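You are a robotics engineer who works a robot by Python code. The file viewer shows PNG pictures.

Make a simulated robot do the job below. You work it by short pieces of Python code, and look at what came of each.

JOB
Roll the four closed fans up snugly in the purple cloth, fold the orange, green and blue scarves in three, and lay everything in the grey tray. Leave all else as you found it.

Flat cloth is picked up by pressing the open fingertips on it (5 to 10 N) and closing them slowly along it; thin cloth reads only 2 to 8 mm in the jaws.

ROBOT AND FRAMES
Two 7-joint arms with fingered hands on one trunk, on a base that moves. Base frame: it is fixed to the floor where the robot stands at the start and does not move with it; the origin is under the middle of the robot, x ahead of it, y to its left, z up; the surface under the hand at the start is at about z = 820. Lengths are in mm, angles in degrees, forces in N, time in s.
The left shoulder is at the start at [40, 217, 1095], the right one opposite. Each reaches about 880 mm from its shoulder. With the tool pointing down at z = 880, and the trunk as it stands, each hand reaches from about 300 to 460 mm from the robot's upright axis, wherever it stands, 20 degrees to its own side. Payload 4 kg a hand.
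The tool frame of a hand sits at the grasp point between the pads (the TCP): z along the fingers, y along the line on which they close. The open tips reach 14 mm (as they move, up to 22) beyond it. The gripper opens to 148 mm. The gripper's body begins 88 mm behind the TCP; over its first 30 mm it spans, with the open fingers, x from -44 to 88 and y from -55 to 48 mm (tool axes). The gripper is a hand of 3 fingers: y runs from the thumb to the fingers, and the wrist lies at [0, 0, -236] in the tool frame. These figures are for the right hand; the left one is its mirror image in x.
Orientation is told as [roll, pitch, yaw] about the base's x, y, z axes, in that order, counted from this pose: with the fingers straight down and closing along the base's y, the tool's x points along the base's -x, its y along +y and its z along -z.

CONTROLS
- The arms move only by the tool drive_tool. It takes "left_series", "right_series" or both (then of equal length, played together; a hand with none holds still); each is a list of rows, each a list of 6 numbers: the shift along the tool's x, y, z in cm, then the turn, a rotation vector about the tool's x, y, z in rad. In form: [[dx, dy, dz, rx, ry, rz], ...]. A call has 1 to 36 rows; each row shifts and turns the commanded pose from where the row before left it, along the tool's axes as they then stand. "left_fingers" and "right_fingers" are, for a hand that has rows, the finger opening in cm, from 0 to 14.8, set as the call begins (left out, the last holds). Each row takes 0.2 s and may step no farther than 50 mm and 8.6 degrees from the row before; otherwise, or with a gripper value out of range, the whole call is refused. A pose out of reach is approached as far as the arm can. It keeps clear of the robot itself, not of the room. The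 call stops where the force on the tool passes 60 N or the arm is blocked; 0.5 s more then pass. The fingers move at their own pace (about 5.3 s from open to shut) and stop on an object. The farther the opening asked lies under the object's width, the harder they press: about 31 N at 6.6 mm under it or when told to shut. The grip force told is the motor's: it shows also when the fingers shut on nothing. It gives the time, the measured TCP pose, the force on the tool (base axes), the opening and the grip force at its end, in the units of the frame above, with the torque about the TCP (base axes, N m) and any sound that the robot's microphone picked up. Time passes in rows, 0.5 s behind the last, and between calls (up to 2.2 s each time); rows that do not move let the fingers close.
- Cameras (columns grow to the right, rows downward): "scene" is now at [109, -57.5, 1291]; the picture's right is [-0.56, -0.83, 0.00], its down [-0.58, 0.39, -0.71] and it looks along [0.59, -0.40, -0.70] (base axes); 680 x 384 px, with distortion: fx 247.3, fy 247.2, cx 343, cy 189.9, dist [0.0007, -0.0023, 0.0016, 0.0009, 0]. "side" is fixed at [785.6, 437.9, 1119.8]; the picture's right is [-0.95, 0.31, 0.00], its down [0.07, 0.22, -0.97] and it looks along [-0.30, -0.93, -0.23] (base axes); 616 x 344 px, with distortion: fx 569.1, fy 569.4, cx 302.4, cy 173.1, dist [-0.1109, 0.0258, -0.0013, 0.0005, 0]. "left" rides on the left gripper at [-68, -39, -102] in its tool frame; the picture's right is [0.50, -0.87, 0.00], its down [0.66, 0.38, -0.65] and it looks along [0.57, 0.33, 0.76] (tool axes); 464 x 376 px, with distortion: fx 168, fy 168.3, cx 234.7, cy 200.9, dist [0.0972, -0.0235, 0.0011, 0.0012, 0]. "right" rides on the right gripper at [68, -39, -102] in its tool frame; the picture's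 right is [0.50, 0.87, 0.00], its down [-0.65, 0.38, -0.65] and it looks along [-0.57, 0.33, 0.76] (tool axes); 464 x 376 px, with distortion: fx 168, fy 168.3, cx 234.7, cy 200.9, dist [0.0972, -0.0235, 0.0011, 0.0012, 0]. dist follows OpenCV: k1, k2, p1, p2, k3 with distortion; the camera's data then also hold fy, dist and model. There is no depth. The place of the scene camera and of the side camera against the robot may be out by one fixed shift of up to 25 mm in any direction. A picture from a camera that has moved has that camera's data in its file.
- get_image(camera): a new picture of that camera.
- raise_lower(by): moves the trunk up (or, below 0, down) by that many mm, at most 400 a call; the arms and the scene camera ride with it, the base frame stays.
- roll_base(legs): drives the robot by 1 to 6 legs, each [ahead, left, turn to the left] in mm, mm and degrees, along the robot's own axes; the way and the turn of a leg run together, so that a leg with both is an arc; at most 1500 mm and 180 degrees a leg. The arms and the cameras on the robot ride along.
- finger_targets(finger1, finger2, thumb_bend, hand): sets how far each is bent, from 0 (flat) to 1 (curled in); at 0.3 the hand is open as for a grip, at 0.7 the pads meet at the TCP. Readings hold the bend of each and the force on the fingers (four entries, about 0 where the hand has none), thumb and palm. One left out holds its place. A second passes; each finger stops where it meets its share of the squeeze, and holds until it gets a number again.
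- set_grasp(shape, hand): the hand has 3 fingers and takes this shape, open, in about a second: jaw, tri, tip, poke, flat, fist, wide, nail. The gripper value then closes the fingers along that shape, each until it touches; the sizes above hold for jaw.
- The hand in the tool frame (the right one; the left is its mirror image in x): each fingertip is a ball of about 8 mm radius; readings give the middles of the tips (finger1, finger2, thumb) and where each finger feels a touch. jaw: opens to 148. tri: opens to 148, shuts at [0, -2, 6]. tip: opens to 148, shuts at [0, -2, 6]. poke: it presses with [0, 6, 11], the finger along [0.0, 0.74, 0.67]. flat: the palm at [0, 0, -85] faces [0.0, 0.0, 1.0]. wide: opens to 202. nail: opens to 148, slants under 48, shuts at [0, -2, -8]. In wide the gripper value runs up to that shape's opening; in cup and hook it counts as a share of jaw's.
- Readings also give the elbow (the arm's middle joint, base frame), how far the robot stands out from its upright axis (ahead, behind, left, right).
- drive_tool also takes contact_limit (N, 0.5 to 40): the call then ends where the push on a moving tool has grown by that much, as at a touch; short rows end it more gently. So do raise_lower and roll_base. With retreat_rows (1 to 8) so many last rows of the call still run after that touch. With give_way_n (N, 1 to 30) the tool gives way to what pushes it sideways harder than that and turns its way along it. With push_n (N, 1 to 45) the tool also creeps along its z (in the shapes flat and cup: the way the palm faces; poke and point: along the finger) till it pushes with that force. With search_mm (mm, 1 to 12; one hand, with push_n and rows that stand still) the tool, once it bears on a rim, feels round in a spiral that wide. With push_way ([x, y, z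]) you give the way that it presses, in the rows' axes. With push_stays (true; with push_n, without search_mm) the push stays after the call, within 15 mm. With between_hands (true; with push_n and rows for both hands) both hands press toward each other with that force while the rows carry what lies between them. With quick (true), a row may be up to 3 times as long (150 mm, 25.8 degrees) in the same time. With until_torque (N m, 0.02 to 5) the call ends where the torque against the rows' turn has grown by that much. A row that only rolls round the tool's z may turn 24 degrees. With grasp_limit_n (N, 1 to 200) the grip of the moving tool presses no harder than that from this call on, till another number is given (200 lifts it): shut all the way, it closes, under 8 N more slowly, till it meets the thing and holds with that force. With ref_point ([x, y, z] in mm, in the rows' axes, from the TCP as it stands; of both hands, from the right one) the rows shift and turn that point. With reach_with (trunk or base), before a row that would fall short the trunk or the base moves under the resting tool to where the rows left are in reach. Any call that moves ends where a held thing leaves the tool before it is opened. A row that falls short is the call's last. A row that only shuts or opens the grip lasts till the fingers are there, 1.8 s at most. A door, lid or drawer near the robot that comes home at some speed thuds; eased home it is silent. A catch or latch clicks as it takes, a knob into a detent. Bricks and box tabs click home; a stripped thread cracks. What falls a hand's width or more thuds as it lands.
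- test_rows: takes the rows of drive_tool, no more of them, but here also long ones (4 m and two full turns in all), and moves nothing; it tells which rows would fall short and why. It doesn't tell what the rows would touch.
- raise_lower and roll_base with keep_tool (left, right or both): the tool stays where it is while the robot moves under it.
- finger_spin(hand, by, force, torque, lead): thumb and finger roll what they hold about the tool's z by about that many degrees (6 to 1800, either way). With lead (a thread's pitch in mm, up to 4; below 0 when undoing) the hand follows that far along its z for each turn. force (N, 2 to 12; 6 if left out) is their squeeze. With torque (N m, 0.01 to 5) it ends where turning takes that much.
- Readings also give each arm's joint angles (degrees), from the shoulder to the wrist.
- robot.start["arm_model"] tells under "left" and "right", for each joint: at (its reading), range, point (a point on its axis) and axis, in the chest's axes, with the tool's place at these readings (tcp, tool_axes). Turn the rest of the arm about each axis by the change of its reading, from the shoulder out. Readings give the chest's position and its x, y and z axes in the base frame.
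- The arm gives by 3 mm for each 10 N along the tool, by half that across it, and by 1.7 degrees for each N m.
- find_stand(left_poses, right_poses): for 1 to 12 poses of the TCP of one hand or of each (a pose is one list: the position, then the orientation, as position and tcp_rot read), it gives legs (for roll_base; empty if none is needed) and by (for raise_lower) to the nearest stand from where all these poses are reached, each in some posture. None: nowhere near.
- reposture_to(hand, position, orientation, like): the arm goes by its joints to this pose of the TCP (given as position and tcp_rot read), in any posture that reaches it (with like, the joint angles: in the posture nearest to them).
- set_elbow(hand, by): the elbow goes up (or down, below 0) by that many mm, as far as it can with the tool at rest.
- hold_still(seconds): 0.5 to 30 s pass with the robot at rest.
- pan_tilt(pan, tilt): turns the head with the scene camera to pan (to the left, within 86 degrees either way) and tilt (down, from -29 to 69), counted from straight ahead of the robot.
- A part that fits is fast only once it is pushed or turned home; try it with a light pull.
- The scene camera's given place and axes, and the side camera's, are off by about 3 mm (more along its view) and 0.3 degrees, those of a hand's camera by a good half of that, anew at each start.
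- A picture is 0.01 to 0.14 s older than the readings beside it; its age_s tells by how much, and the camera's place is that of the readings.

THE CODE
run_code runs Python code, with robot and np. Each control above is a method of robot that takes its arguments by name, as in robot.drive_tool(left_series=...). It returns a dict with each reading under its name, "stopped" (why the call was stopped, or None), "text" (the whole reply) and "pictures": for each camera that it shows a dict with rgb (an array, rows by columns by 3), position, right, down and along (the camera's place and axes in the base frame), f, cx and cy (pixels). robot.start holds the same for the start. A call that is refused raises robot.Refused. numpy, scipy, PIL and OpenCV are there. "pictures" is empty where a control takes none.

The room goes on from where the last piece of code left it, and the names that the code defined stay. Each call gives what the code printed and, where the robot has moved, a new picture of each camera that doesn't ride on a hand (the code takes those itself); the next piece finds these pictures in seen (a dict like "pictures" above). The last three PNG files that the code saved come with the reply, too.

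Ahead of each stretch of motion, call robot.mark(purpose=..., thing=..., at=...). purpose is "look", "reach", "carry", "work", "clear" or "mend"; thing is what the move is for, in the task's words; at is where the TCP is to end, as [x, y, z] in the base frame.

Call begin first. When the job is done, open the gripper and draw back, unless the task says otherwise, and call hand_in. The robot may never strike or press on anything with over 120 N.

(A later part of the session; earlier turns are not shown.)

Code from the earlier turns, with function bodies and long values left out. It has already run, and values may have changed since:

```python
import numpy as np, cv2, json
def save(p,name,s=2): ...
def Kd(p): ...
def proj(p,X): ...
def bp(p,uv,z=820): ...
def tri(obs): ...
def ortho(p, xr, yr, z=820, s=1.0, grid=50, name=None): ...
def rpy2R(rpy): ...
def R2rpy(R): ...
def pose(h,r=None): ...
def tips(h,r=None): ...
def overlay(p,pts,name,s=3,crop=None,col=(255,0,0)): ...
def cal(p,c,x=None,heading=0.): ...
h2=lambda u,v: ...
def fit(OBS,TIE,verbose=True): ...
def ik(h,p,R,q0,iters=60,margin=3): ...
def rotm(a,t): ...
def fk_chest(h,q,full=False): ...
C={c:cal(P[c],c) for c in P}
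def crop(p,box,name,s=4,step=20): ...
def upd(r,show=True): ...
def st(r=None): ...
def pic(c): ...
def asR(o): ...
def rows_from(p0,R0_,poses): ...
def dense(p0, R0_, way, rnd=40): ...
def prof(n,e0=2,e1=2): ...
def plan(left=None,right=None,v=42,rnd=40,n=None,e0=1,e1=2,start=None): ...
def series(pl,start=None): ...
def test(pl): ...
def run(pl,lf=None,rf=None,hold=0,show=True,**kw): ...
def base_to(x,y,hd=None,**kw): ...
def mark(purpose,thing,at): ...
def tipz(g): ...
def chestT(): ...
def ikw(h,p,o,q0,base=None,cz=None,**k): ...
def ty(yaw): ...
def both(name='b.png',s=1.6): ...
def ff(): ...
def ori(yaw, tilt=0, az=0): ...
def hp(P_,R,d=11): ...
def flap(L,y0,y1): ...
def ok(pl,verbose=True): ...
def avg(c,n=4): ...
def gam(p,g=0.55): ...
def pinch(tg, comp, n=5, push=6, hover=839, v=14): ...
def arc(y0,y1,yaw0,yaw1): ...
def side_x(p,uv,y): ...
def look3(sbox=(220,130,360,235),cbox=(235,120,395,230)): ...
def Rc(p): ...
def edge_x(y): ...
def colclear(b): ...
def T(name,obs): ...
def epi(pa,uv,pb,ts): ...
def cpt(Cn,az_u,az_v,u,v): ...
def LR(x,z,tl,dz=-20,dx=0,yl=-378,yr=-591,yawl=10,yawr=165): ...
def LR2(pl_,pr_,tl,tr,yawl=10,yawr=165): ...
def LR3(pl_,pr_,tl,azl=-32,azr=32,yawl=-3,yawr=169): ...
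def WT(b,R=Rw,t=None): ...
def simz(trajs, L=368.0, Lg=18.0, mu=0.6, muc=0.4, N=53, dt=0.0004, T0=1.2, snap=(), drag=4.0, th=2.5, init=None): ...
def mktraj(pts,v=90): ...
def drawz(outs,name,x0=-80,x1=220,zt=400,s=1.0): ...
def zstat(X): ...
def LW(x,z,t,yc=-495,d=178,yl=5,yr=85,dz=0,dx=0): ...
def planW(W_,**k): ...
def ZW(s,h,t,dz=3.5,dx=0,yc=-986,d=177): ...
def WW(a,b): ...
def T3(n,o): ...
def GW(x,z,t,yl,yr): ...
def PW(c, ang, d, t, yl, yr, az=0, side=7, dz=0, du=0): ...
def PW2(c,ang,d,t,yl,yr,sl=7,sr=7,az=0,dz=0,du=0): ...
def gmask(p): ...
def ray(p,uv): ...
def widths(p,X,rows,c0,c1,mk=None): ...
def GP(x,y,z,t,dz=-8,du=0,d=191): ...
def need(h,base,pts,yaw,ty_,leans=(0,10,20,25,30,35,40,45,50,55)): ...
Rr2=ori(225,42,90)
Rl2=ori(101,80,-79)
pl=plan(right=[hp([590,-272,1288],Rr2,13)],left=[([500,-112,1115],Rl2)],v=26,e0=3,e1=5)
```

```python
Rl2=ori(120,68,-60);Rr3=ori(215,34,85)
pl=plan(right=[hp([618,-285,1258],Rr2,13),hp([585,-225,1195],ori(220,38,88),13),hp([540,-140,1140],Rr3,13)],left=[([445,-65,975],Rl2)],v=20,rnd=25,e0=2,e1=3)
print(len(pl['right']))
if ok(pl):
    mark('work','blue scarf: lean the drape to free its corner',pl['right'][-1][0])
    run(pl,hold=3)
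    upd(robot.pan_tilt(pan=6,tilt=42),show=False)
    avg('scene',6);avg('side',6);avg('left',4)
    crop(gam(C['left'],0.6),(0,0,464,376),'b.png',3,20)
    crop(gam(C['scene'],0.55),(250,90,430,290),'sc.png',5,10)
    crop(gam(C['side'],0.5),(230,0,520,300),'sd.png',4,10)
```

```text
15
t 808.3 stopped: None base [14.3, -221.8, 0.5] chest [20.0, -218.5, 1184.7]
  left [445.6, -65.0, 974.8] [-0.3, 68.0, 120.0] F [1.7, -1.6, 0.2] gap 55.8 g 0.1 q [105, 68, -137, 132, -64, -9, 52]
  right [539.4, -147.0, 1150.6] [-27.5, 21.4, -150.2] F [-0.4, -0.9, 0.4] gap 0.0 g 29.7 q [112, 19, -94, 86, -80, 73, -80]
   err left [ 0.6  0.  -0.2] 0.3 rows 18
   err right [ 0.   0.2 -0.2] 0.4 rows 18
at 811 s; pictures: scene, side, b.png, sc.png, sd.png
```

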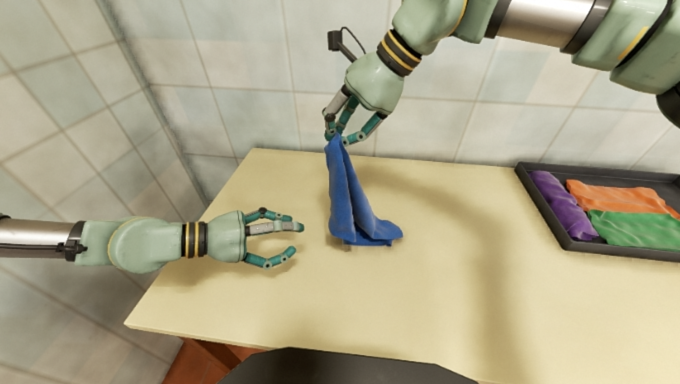

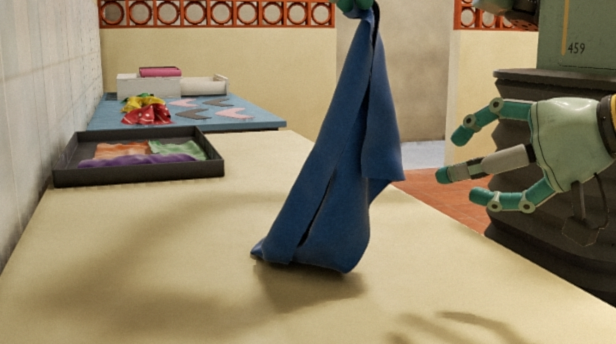

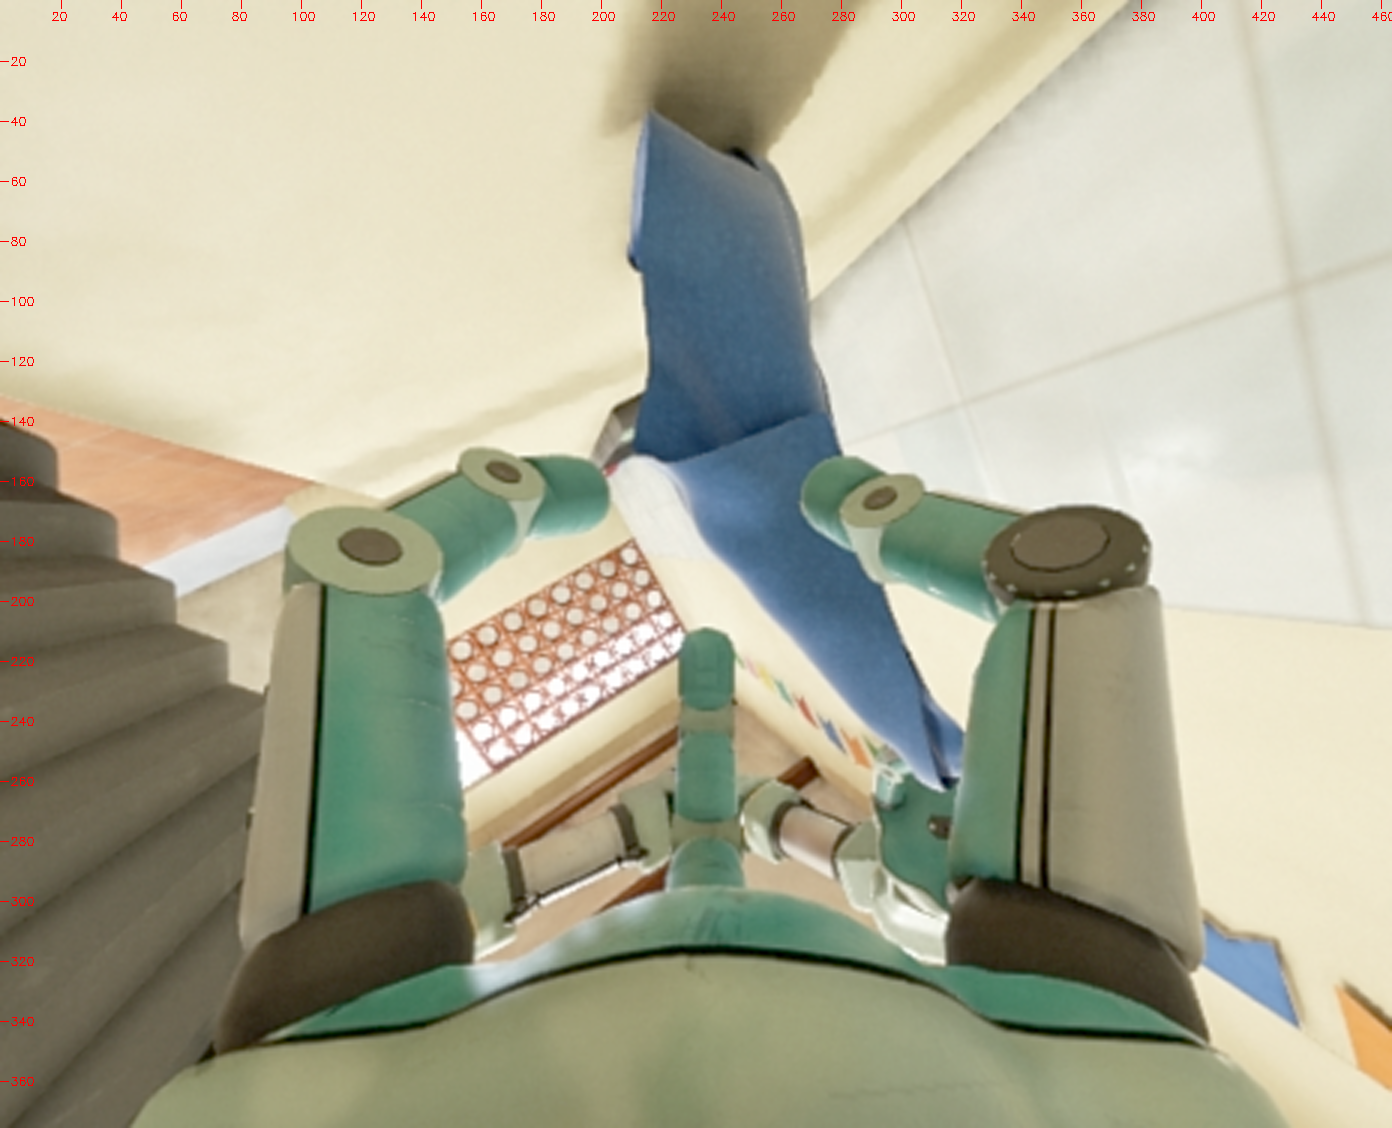

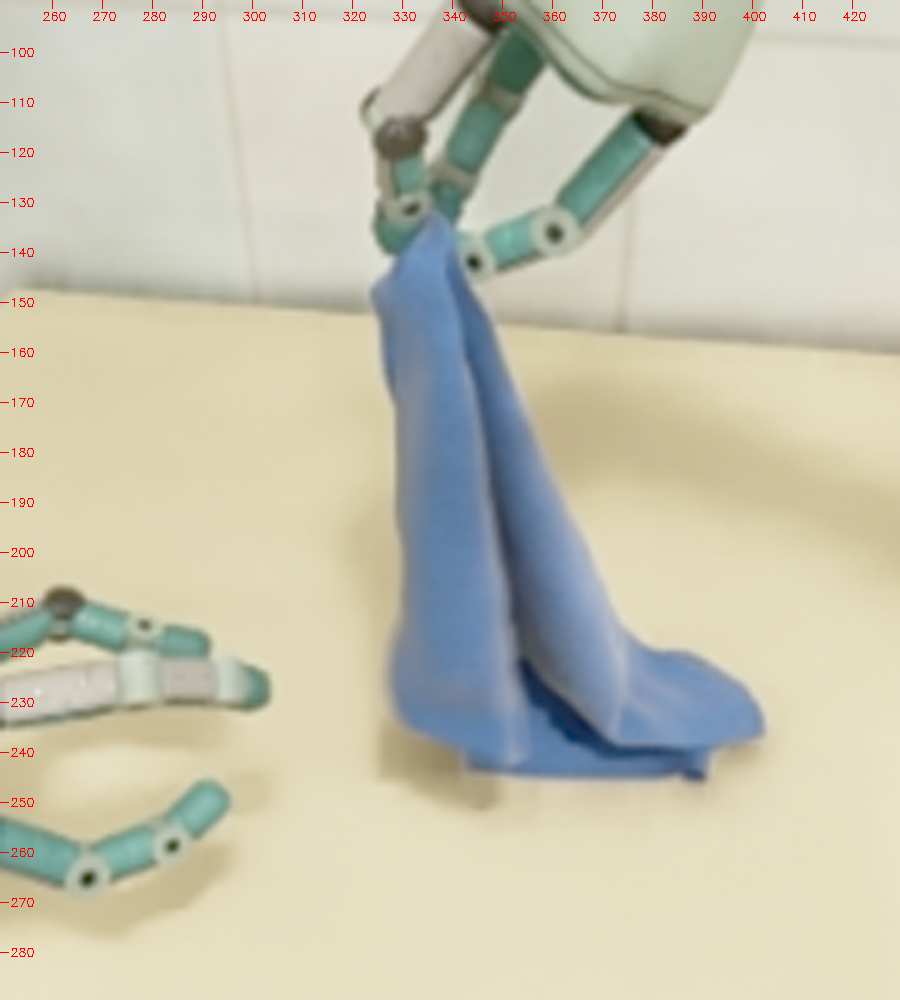

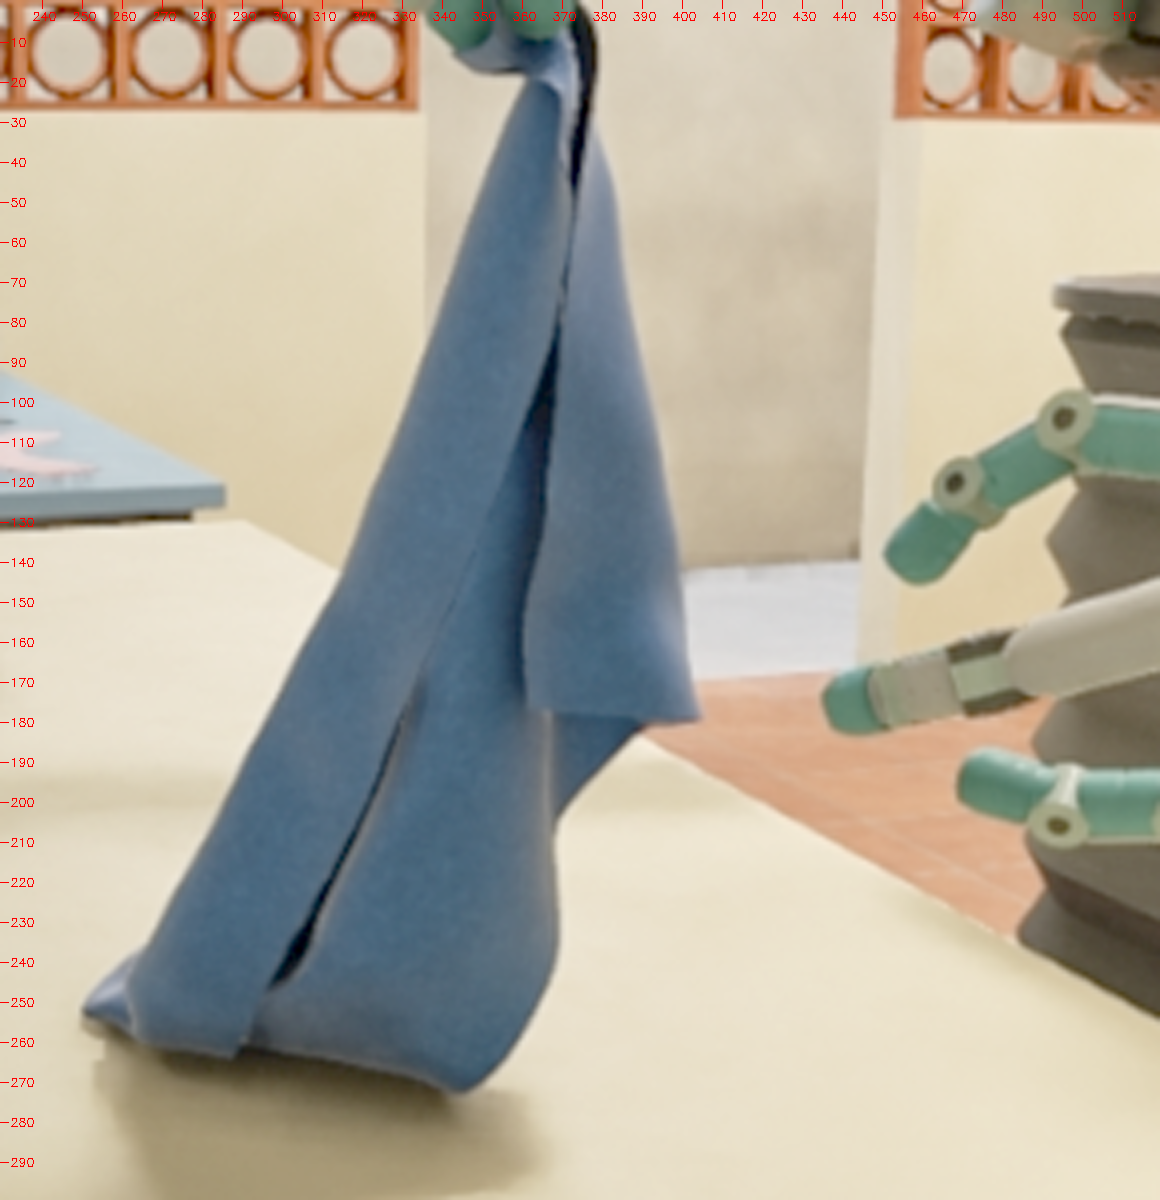

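```python
avg('left',8);avg('side',8);avg('scene',8);avg('right',4)
crop(gam(C['left'],0.5),(190,90,300,200),'b.png',9,10)
crop(gam(C['side'],0.42),(320,120,420,230),'sd.png',9,10)
crop(gam(C['right'],0.5),(140,130,340,300),'sc.png',5,20)
T3('K',[(C['side'],[361,176.5]),(C['left'],[274,137.5])])
T3('bulge',[(C['side'],[404.5,179]),(C['scene'],[352,242])])
T3('mid',[(C['side'],[385,178]),(C['left'],[240,150])])
T3('lowfold',[(C['side'],[345,272]),(C['left'],[216,37])])
T3('L1',[(C['side'],[288,263]),(C['left'],[252,54])])
```

```text
K [ 534. -135.  956.] [0.8, 0.8]
bulge [ 457. -186.  938.] [5.8, 5.8]
mid [ 495. -152.  949.] [1.8, 1.8]
lowfold [ 535. -173.  825.] [0.5, 0.5]
L1 [ 598. -211.  835.] [4.9, 4.9]
at 811 s; pictures: b.png, sd.png, sc.png
```

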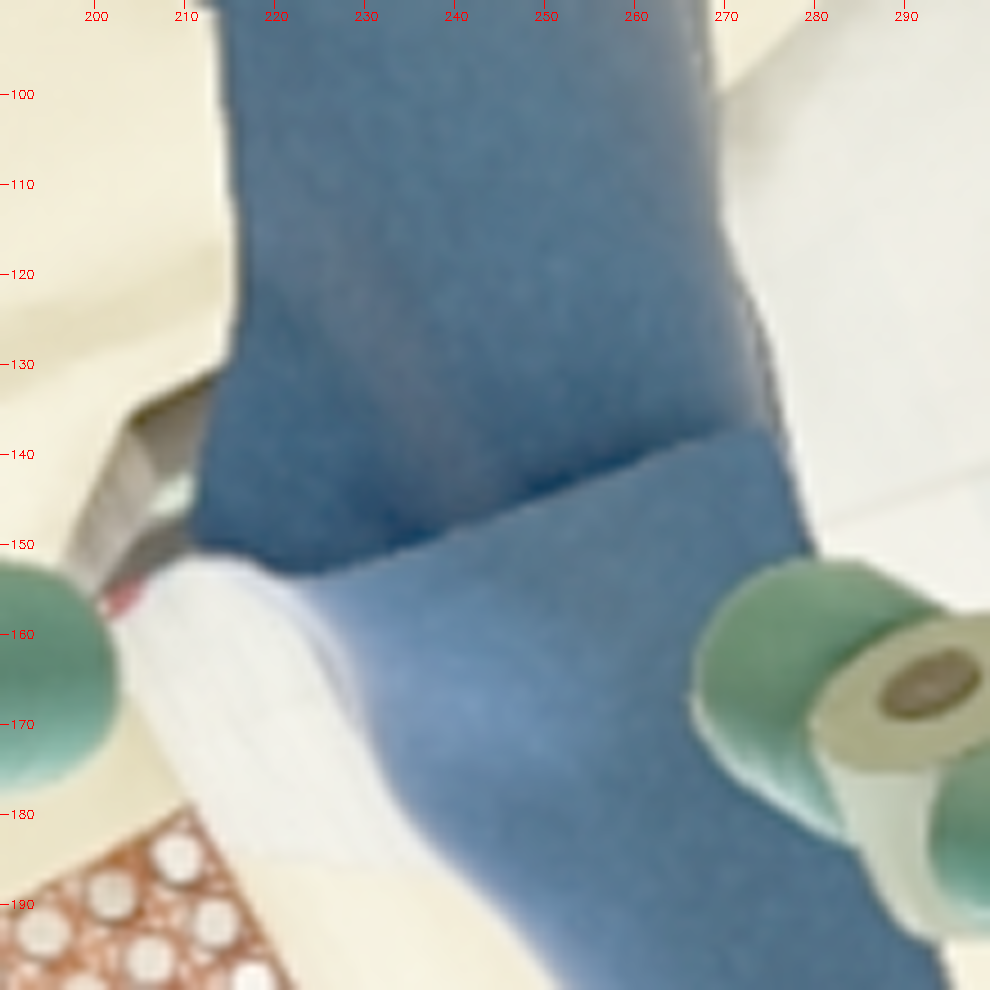

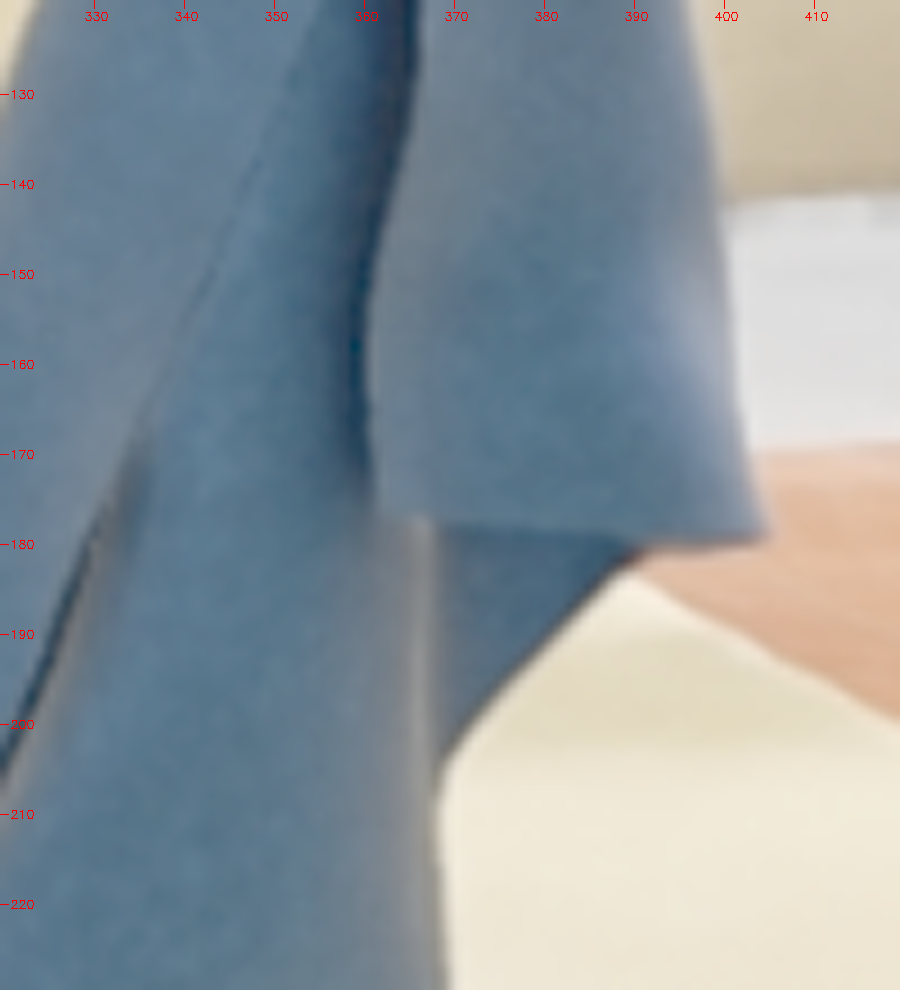

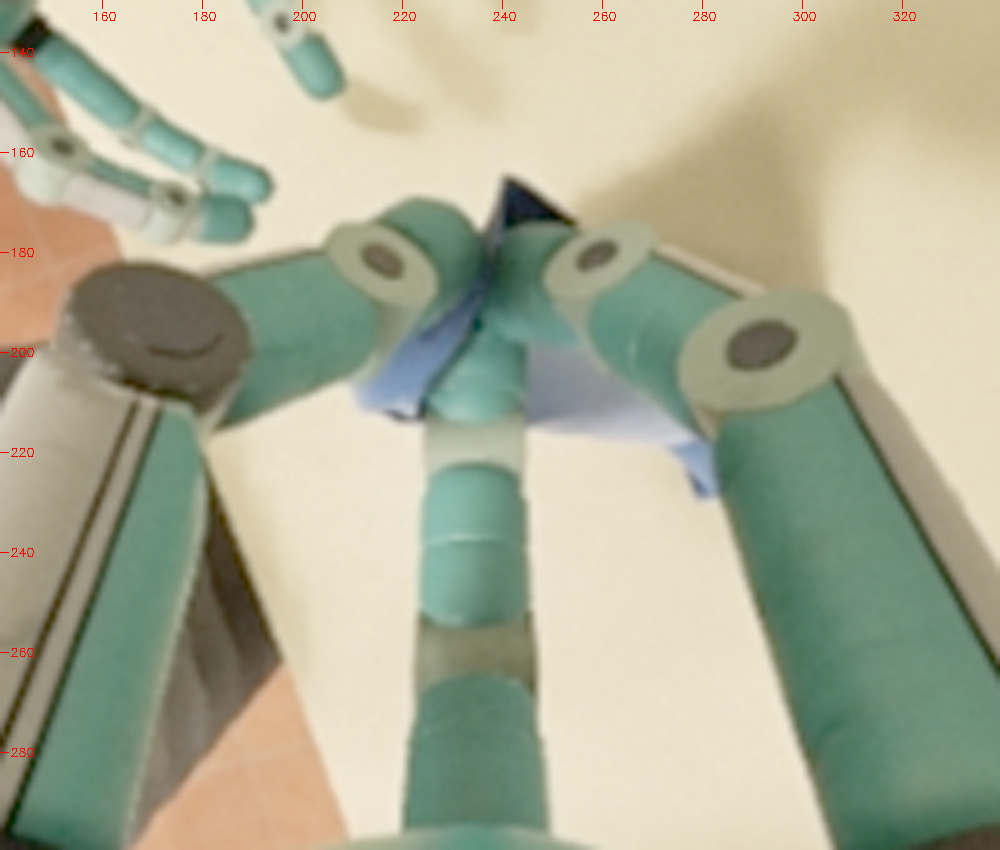

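```python
avg('scene',14);avg('right',10)
crop(gam(C['scene'],0.5),(330,205,415,260),'sc.png',14,10)
crop(gam(C['right'],0.5),(240,185,310,245),'b.png',14,10)
ortho(gam(C['scene'],0.55),(470,680),(-380,-120),z=824,s=4,grid=20,name='o.png')
T3('O',[(C['scene'],[390,245.5]),(C['right'],[279,229])])
```

```text
O [ 544. -286.  828.] [1.9, 1.9]
at 811 s; pictures: sc.png, b.png, o.png
```

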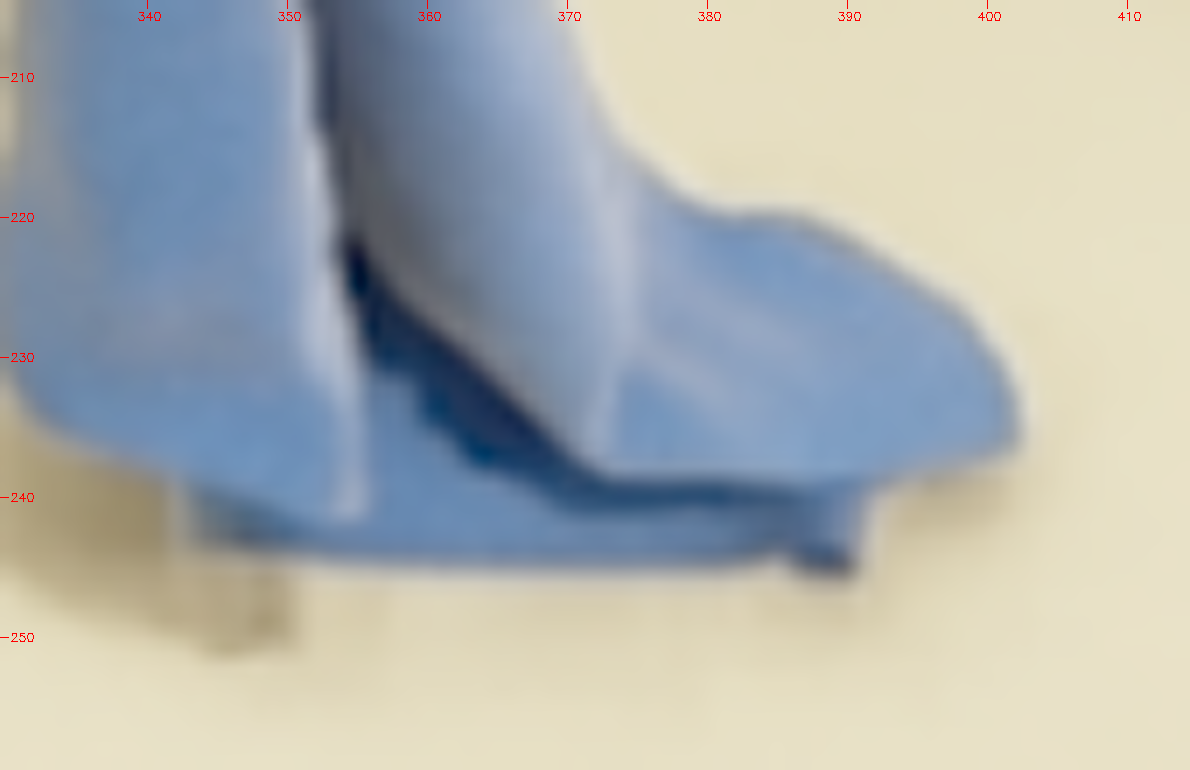

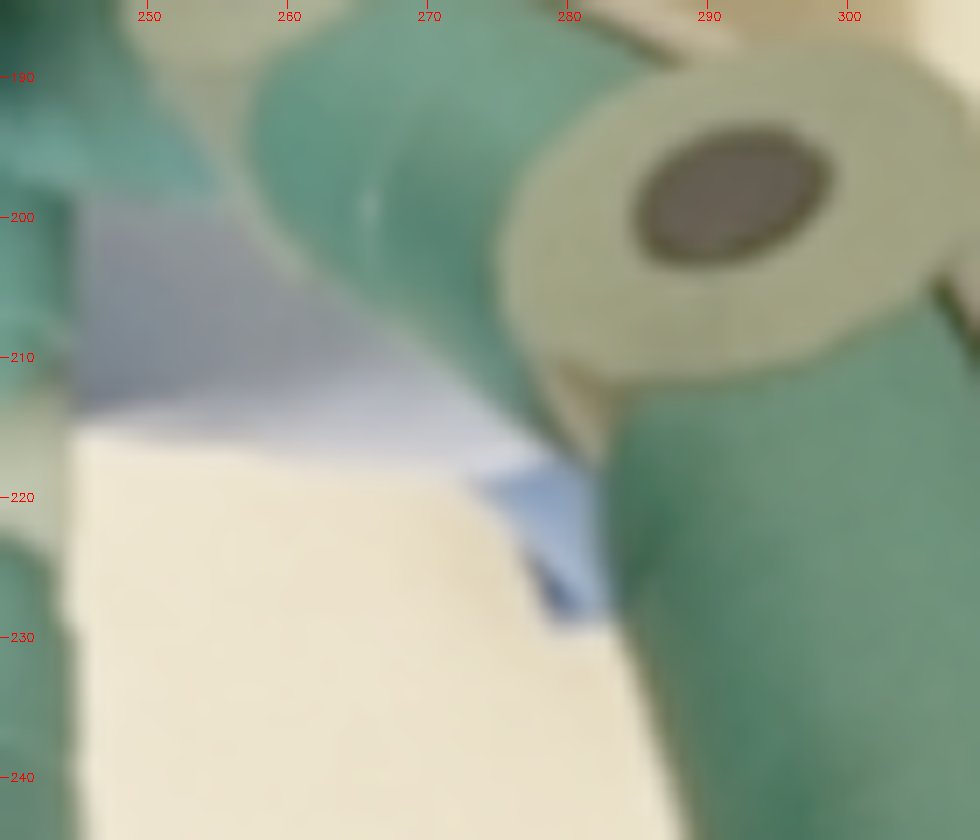

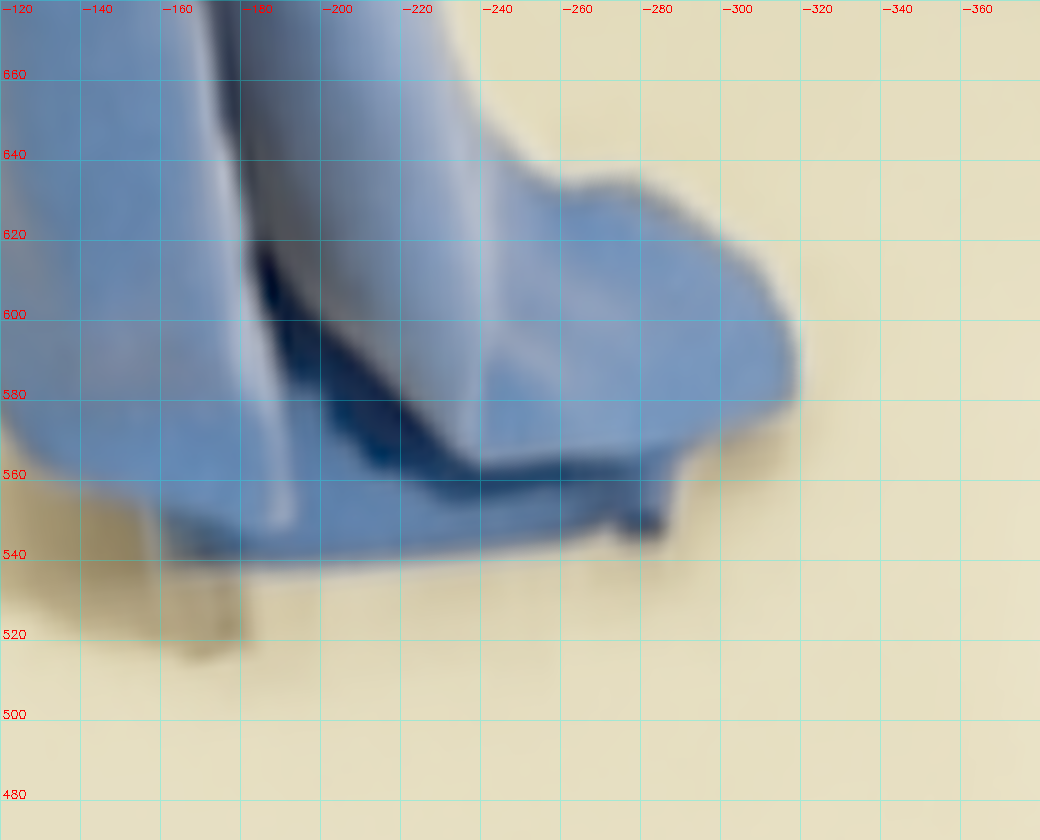

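```python
Rr4=ori(180,38,45)
pl=plan(right=[hp([545,-190,1230],ori(198,38,65),13),hp([505,-175,1296],Rr4,13)],left=[([420,-5,950],ori(70,8,-40))],v=22,rnd=40,e0=2,e1=5)
print(len(pl['right']))
if ok(pl):
    mark('work','blue scarf: lay its lowest corner flat',pl['right'][-1][0])
    run(pl,lf=36,hold=6)
    avg('scene',6);avg('side',6);avg('left',4)
    crop(gam(C['left'],0.6),(200,100,464,376),'b.png',3,20)
    crop(gam(C['scene'],0.55),(270,20,430,290),'sc.png',4,10)
    crop(gam(C['side'],0.5),(260,0,520,300),'sd.png',4,10)
```

```text
23
t 817.2 stopped: None base [14.3, -221.9, 0.5] chest [19.9, -219.1, 1185.5]
  left [419.8, -4.8, 950.3] [-7.3, 2.9, 69.8] F [0.7, -0.7, -0.4] gap 35.5 g 0.0 q [120, 47, -130, 129, -108, 68, 37]
  right [499.3, -180.3, 1306.4] [-28.8, 25.6, 173.3] F [-0.1, 0.6, 0.7] gap 0.0 g 30.1 q [136, 22, -95, 96, -89, 78, -33]
   err left [-0.2  0.2  0.3] 0.3 rows 29
   err right [-0.   0.4  0.2] 0.2 rows 29
at 817 s; pictures: scene, side, b.png, sc.png, sd.png
```

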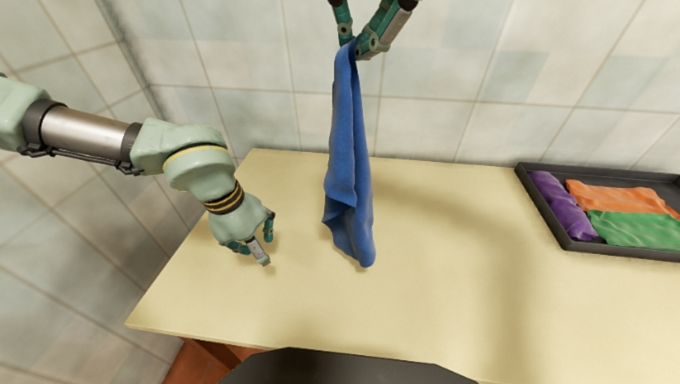

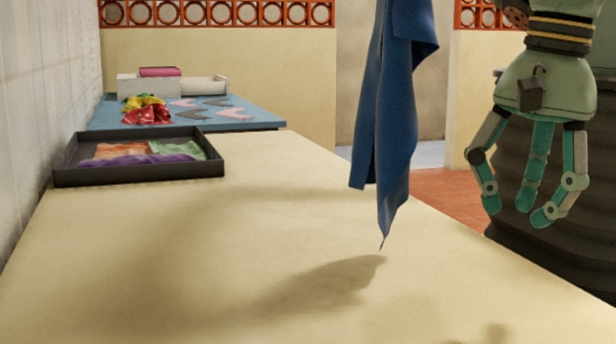

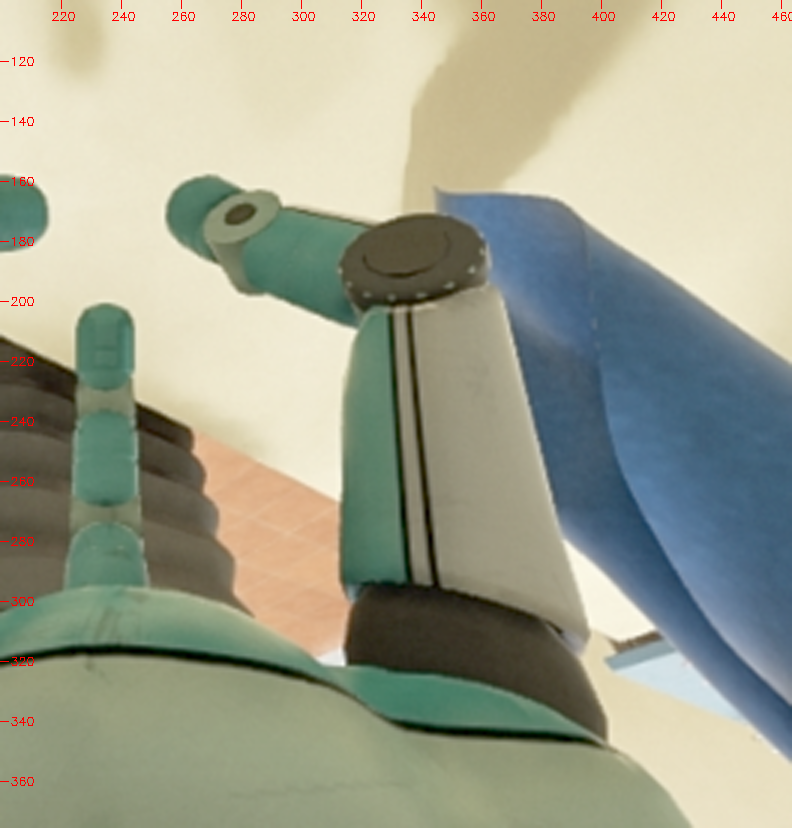

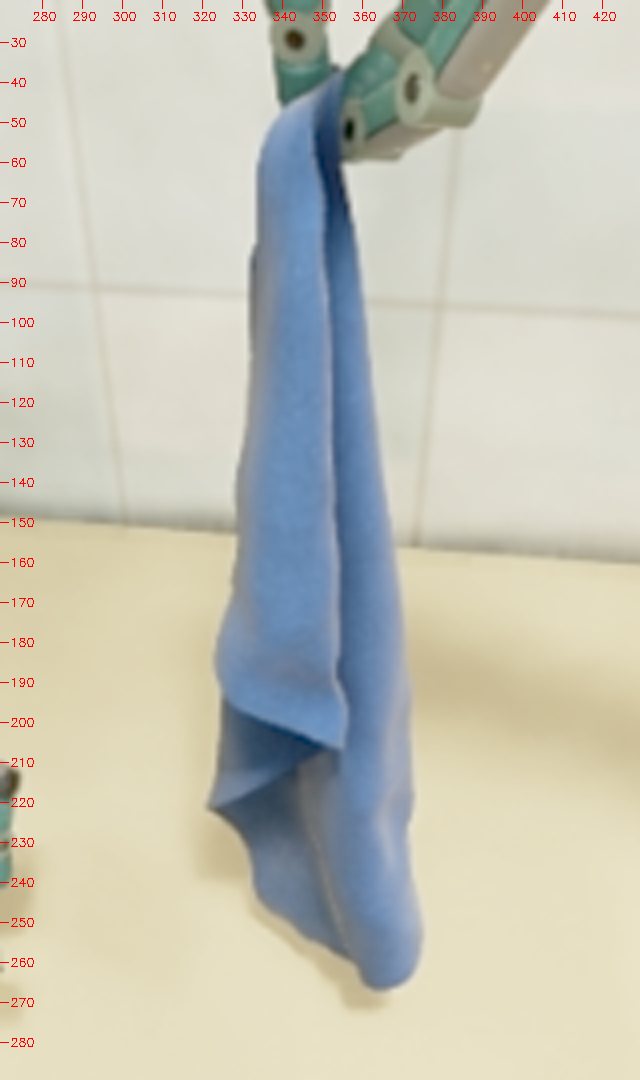

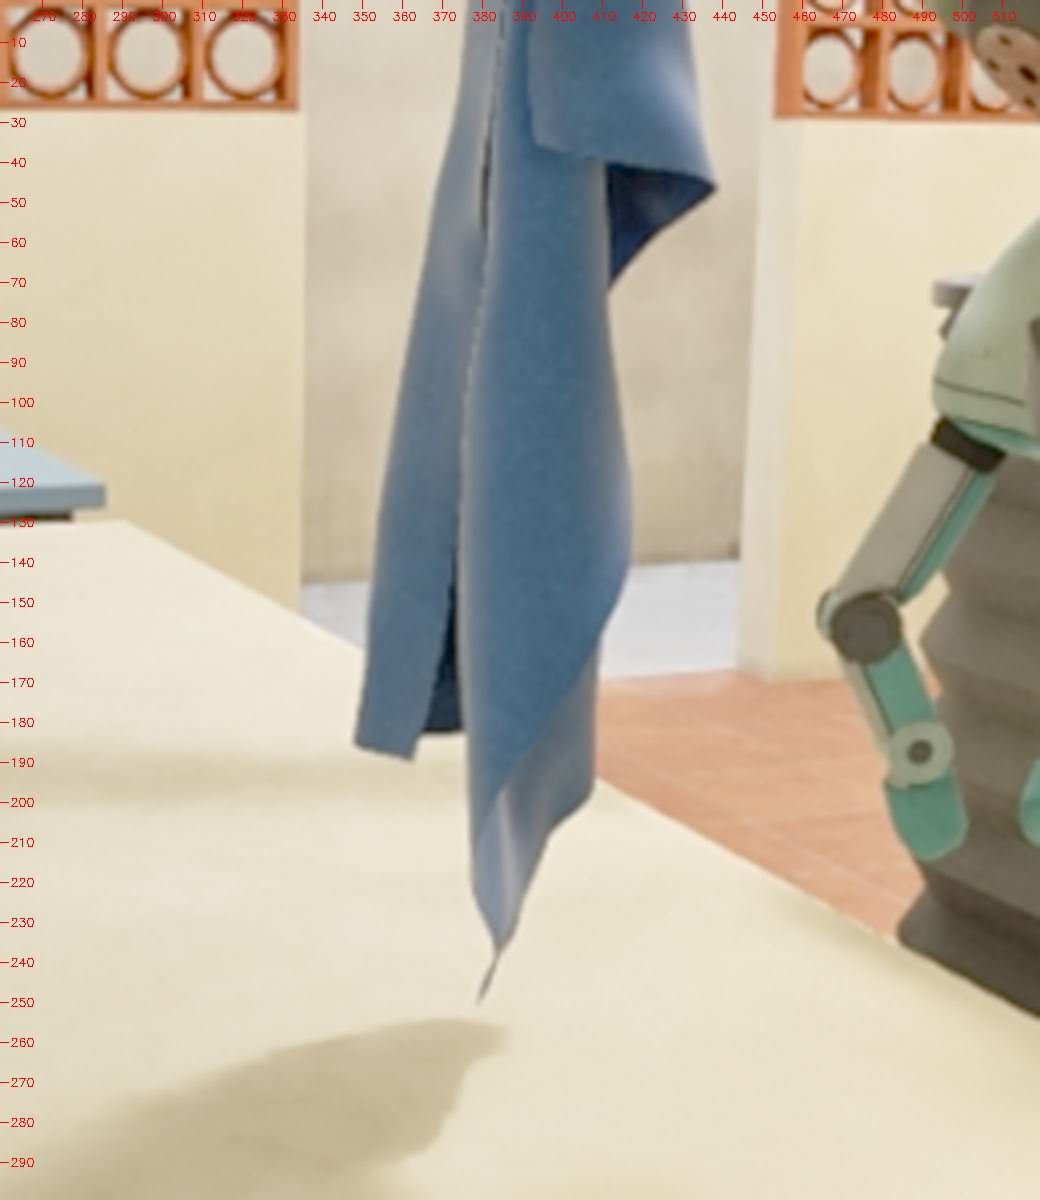

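```python
T3('O',[(C['side'],[379,250.5]),(C['left'],[345,162])])
pl=plan(right=[hp([512,-178,1272],Rr4,13),hp([570,-208,1250],Rr4,13),hp([636,-242,1203],Rr4,13)],v=14,rnd=20,e0=2,e1=3)
print(len(pl['right']))
if ok(pl):
    mark('work','blue scarf: lay its lowest corner flat',pl['right'][-1][0])
    run(pl,hold=2)
    avg('scene',6);avg('side',6);avg('left',4)
    crop(gam(C['left'],0.6),(200,60,464,300),'b.png',4,20)
    crop(gam(C['scene'],0.55),(290,150,430,290),'sc.png',7,10)
    crop(gam(C['side'],0.5),(200,100,480,300),'sd.png',4,10)
```

```text
O [ 498. -157.  855.] [0.0, 0.0]
16
t 821.3 stopped: None base [14.3, -221.9, 0.5] chest [20.4, -219.4, 1185.5]
  left [419.9, -4.9, 950.4] [-7.3, 2.8, 69.8] F [0.7, -0.4, -0.5] gap 35.5 g 0.3 q [120, 47, -130, 129, -108, 68, 37]
  right [630.8, -248.2, 1213.7] [-29.0, 26.1, 173.2] F [-0.4, 1.0, 0.6] gap 0.0 g 30.0 q [121, 27, -100, 85, -92, 70, -49]
   err right [ 0.5 -0.5  0.5] 0.3 rows 18
at 822 s; pictures: scene, side, b.png, sc.png, sd.png
```

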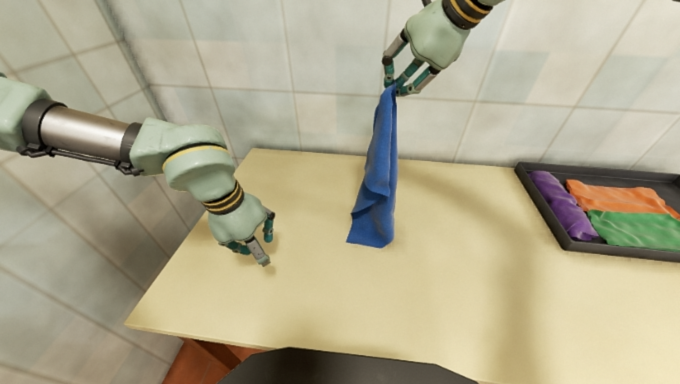

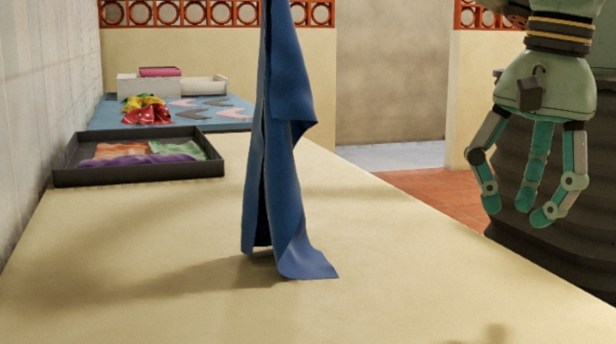

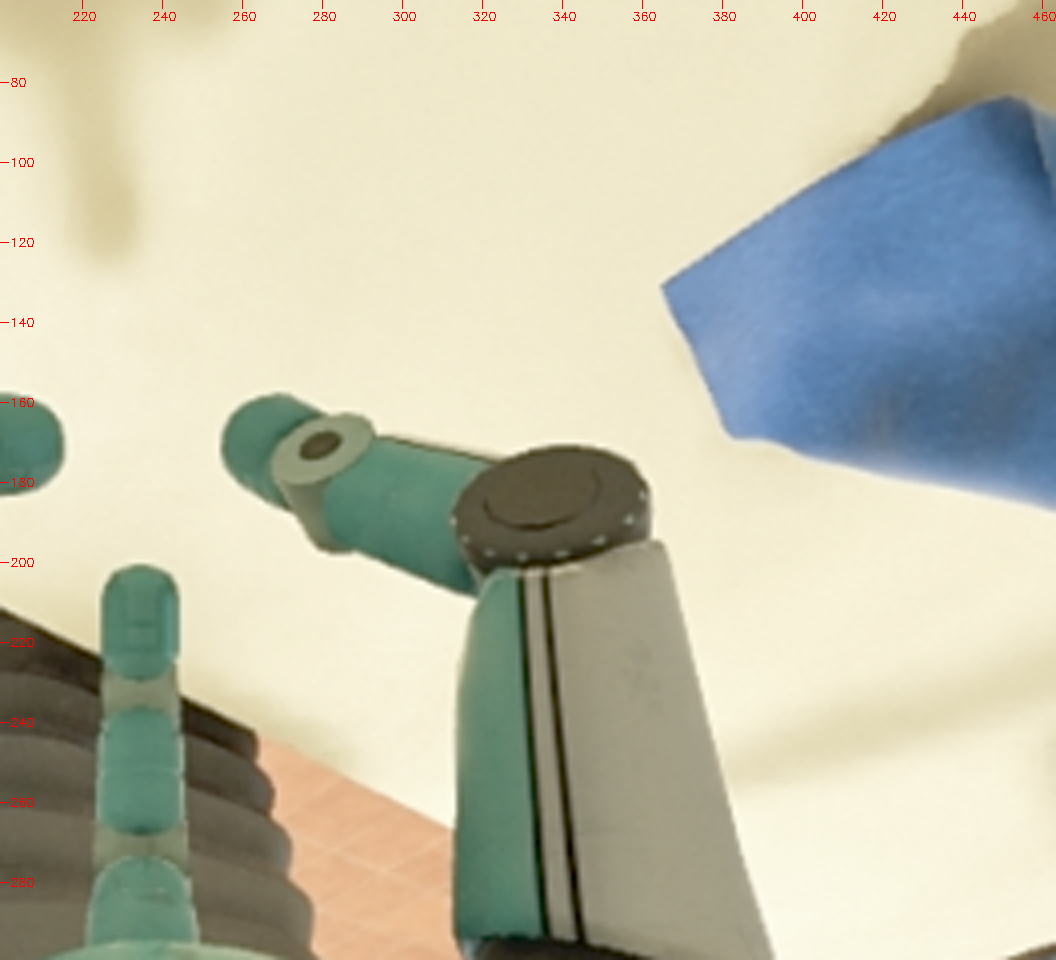

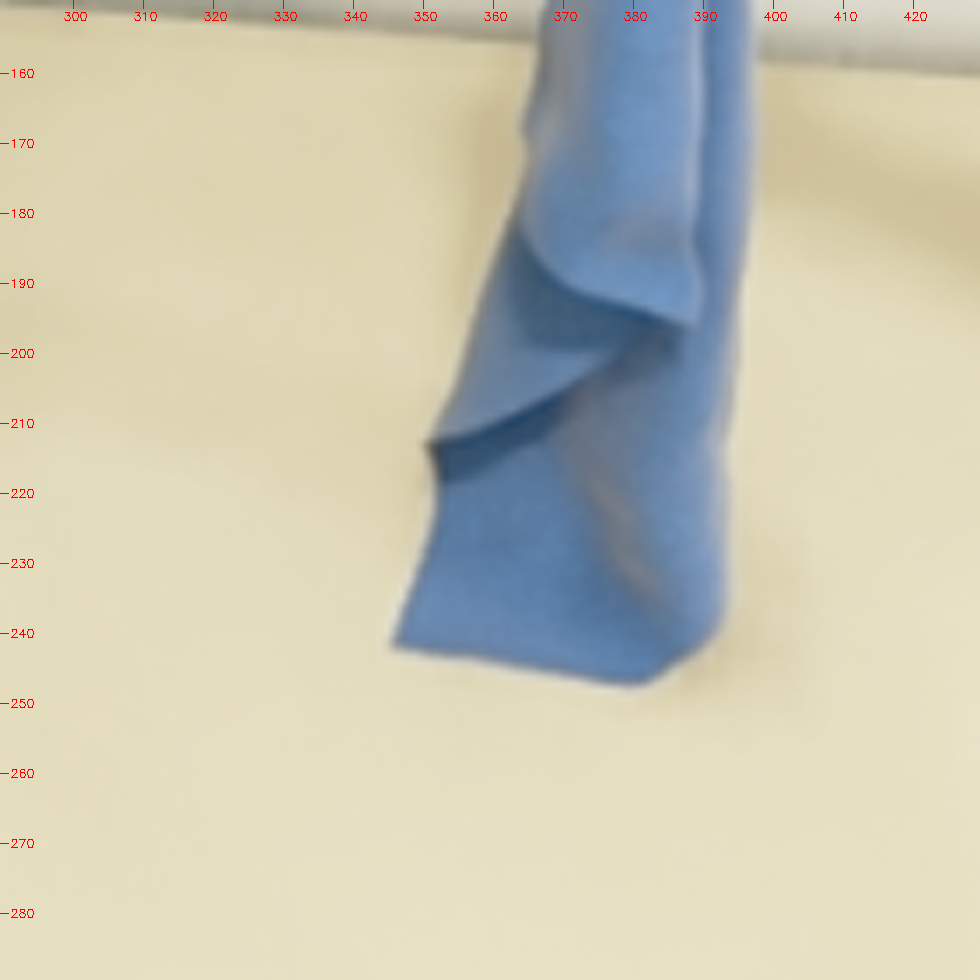

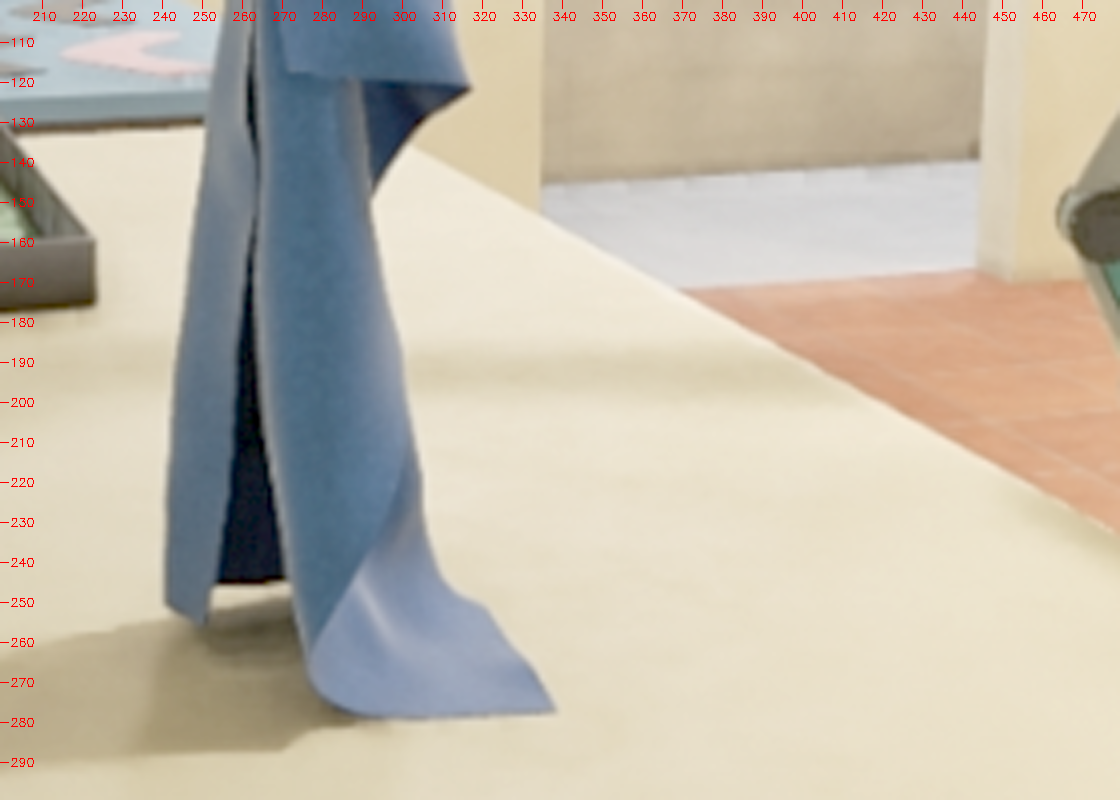

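```python
print(bp(C['left'],[[365,131],[415,97],[382,168]],823).round(1),bp(C['side'],[[338,277.5],[295,278.5],[321,251]],823).round(1),bp(C['scene'],[[345.5,242],[351,224],[381,247.5]],823).round(1))
ortho(gam(C['left'],0.6),(500,660),(-290,-130),z=823,s=5,grid=20,name='o.png')
```

```text
[[ 543.  -166.7  823. ]
 [ 600.8 -176.7  823. ]
 [ 534.6 -256.4  823. ]] [[ 548.2 -163.8  823. ]
 [ 599.1 -176.9  823. ]
 [ 537.6 -254.6  823. ]] [[ 545.6 -167.3  823. ]
 [ 609.3 -176.4  823. ]
 [ 538.6 -261.8  823. ]]
at 822 s; pictures: o.png
```

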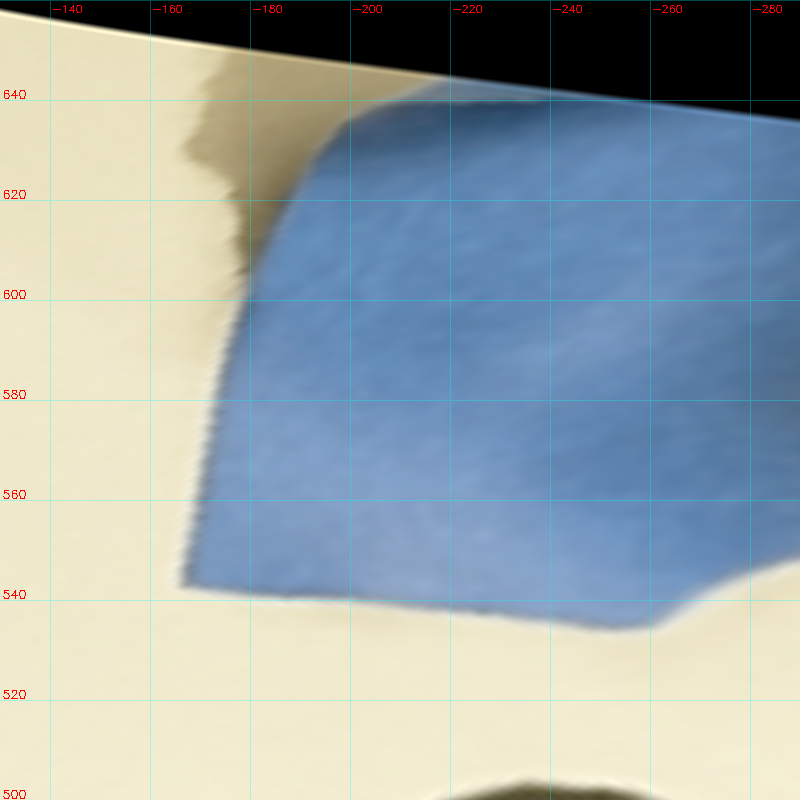

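```python
cl=np.array([565.,-193.3]);Rl=ori(98)
pl=plan(left=[([545,-165,890],ori(94)),([562,-189,868],Rl)],right=[hp([664,-256,1178],ori(180,40,35),13)],v=34,rnd=20,e0=2,e1=2)
if ok(pl):
    mark('reach','blue scarf, opposite corner',[*cl,837])
    run(pl)
    ortho(gam(avg('left',4),0.6),(500,660),(-290,-130),z=823,s=5,grid=20,name='o.png')
    crop(gam(avg('side',3),0.5),(200,100,480,300),'sd.png',4,10)
```

```text
t 825.0 stopped: None base [14.3, -221.9, 0.5] chest [21.3, -220.7, 1184.6]
  left [562.6, -189.1, 867.8] [0.0, 0.0, 97.9] F [0.1, 0.5, -0.1] gap 35.5 g 0.2 q [97, 8, -117, 77, -99, 78, 50]
  right [657.4, -259.8, 1187.1] [-25.7, 31.9, 172.4] F [-0.3, 0.7, 0.9] gap 0.0 g 30.0 q [120, 26, -105, 87, -99, 64, -43]
   err left [ 0.6 -0.1 -0.2] 0.1 rows 9
   err right [ 0.2  1.  -0.9] 0.2 rows 9
at 825 s; pictures: scene, side, o.png, sd.png
```

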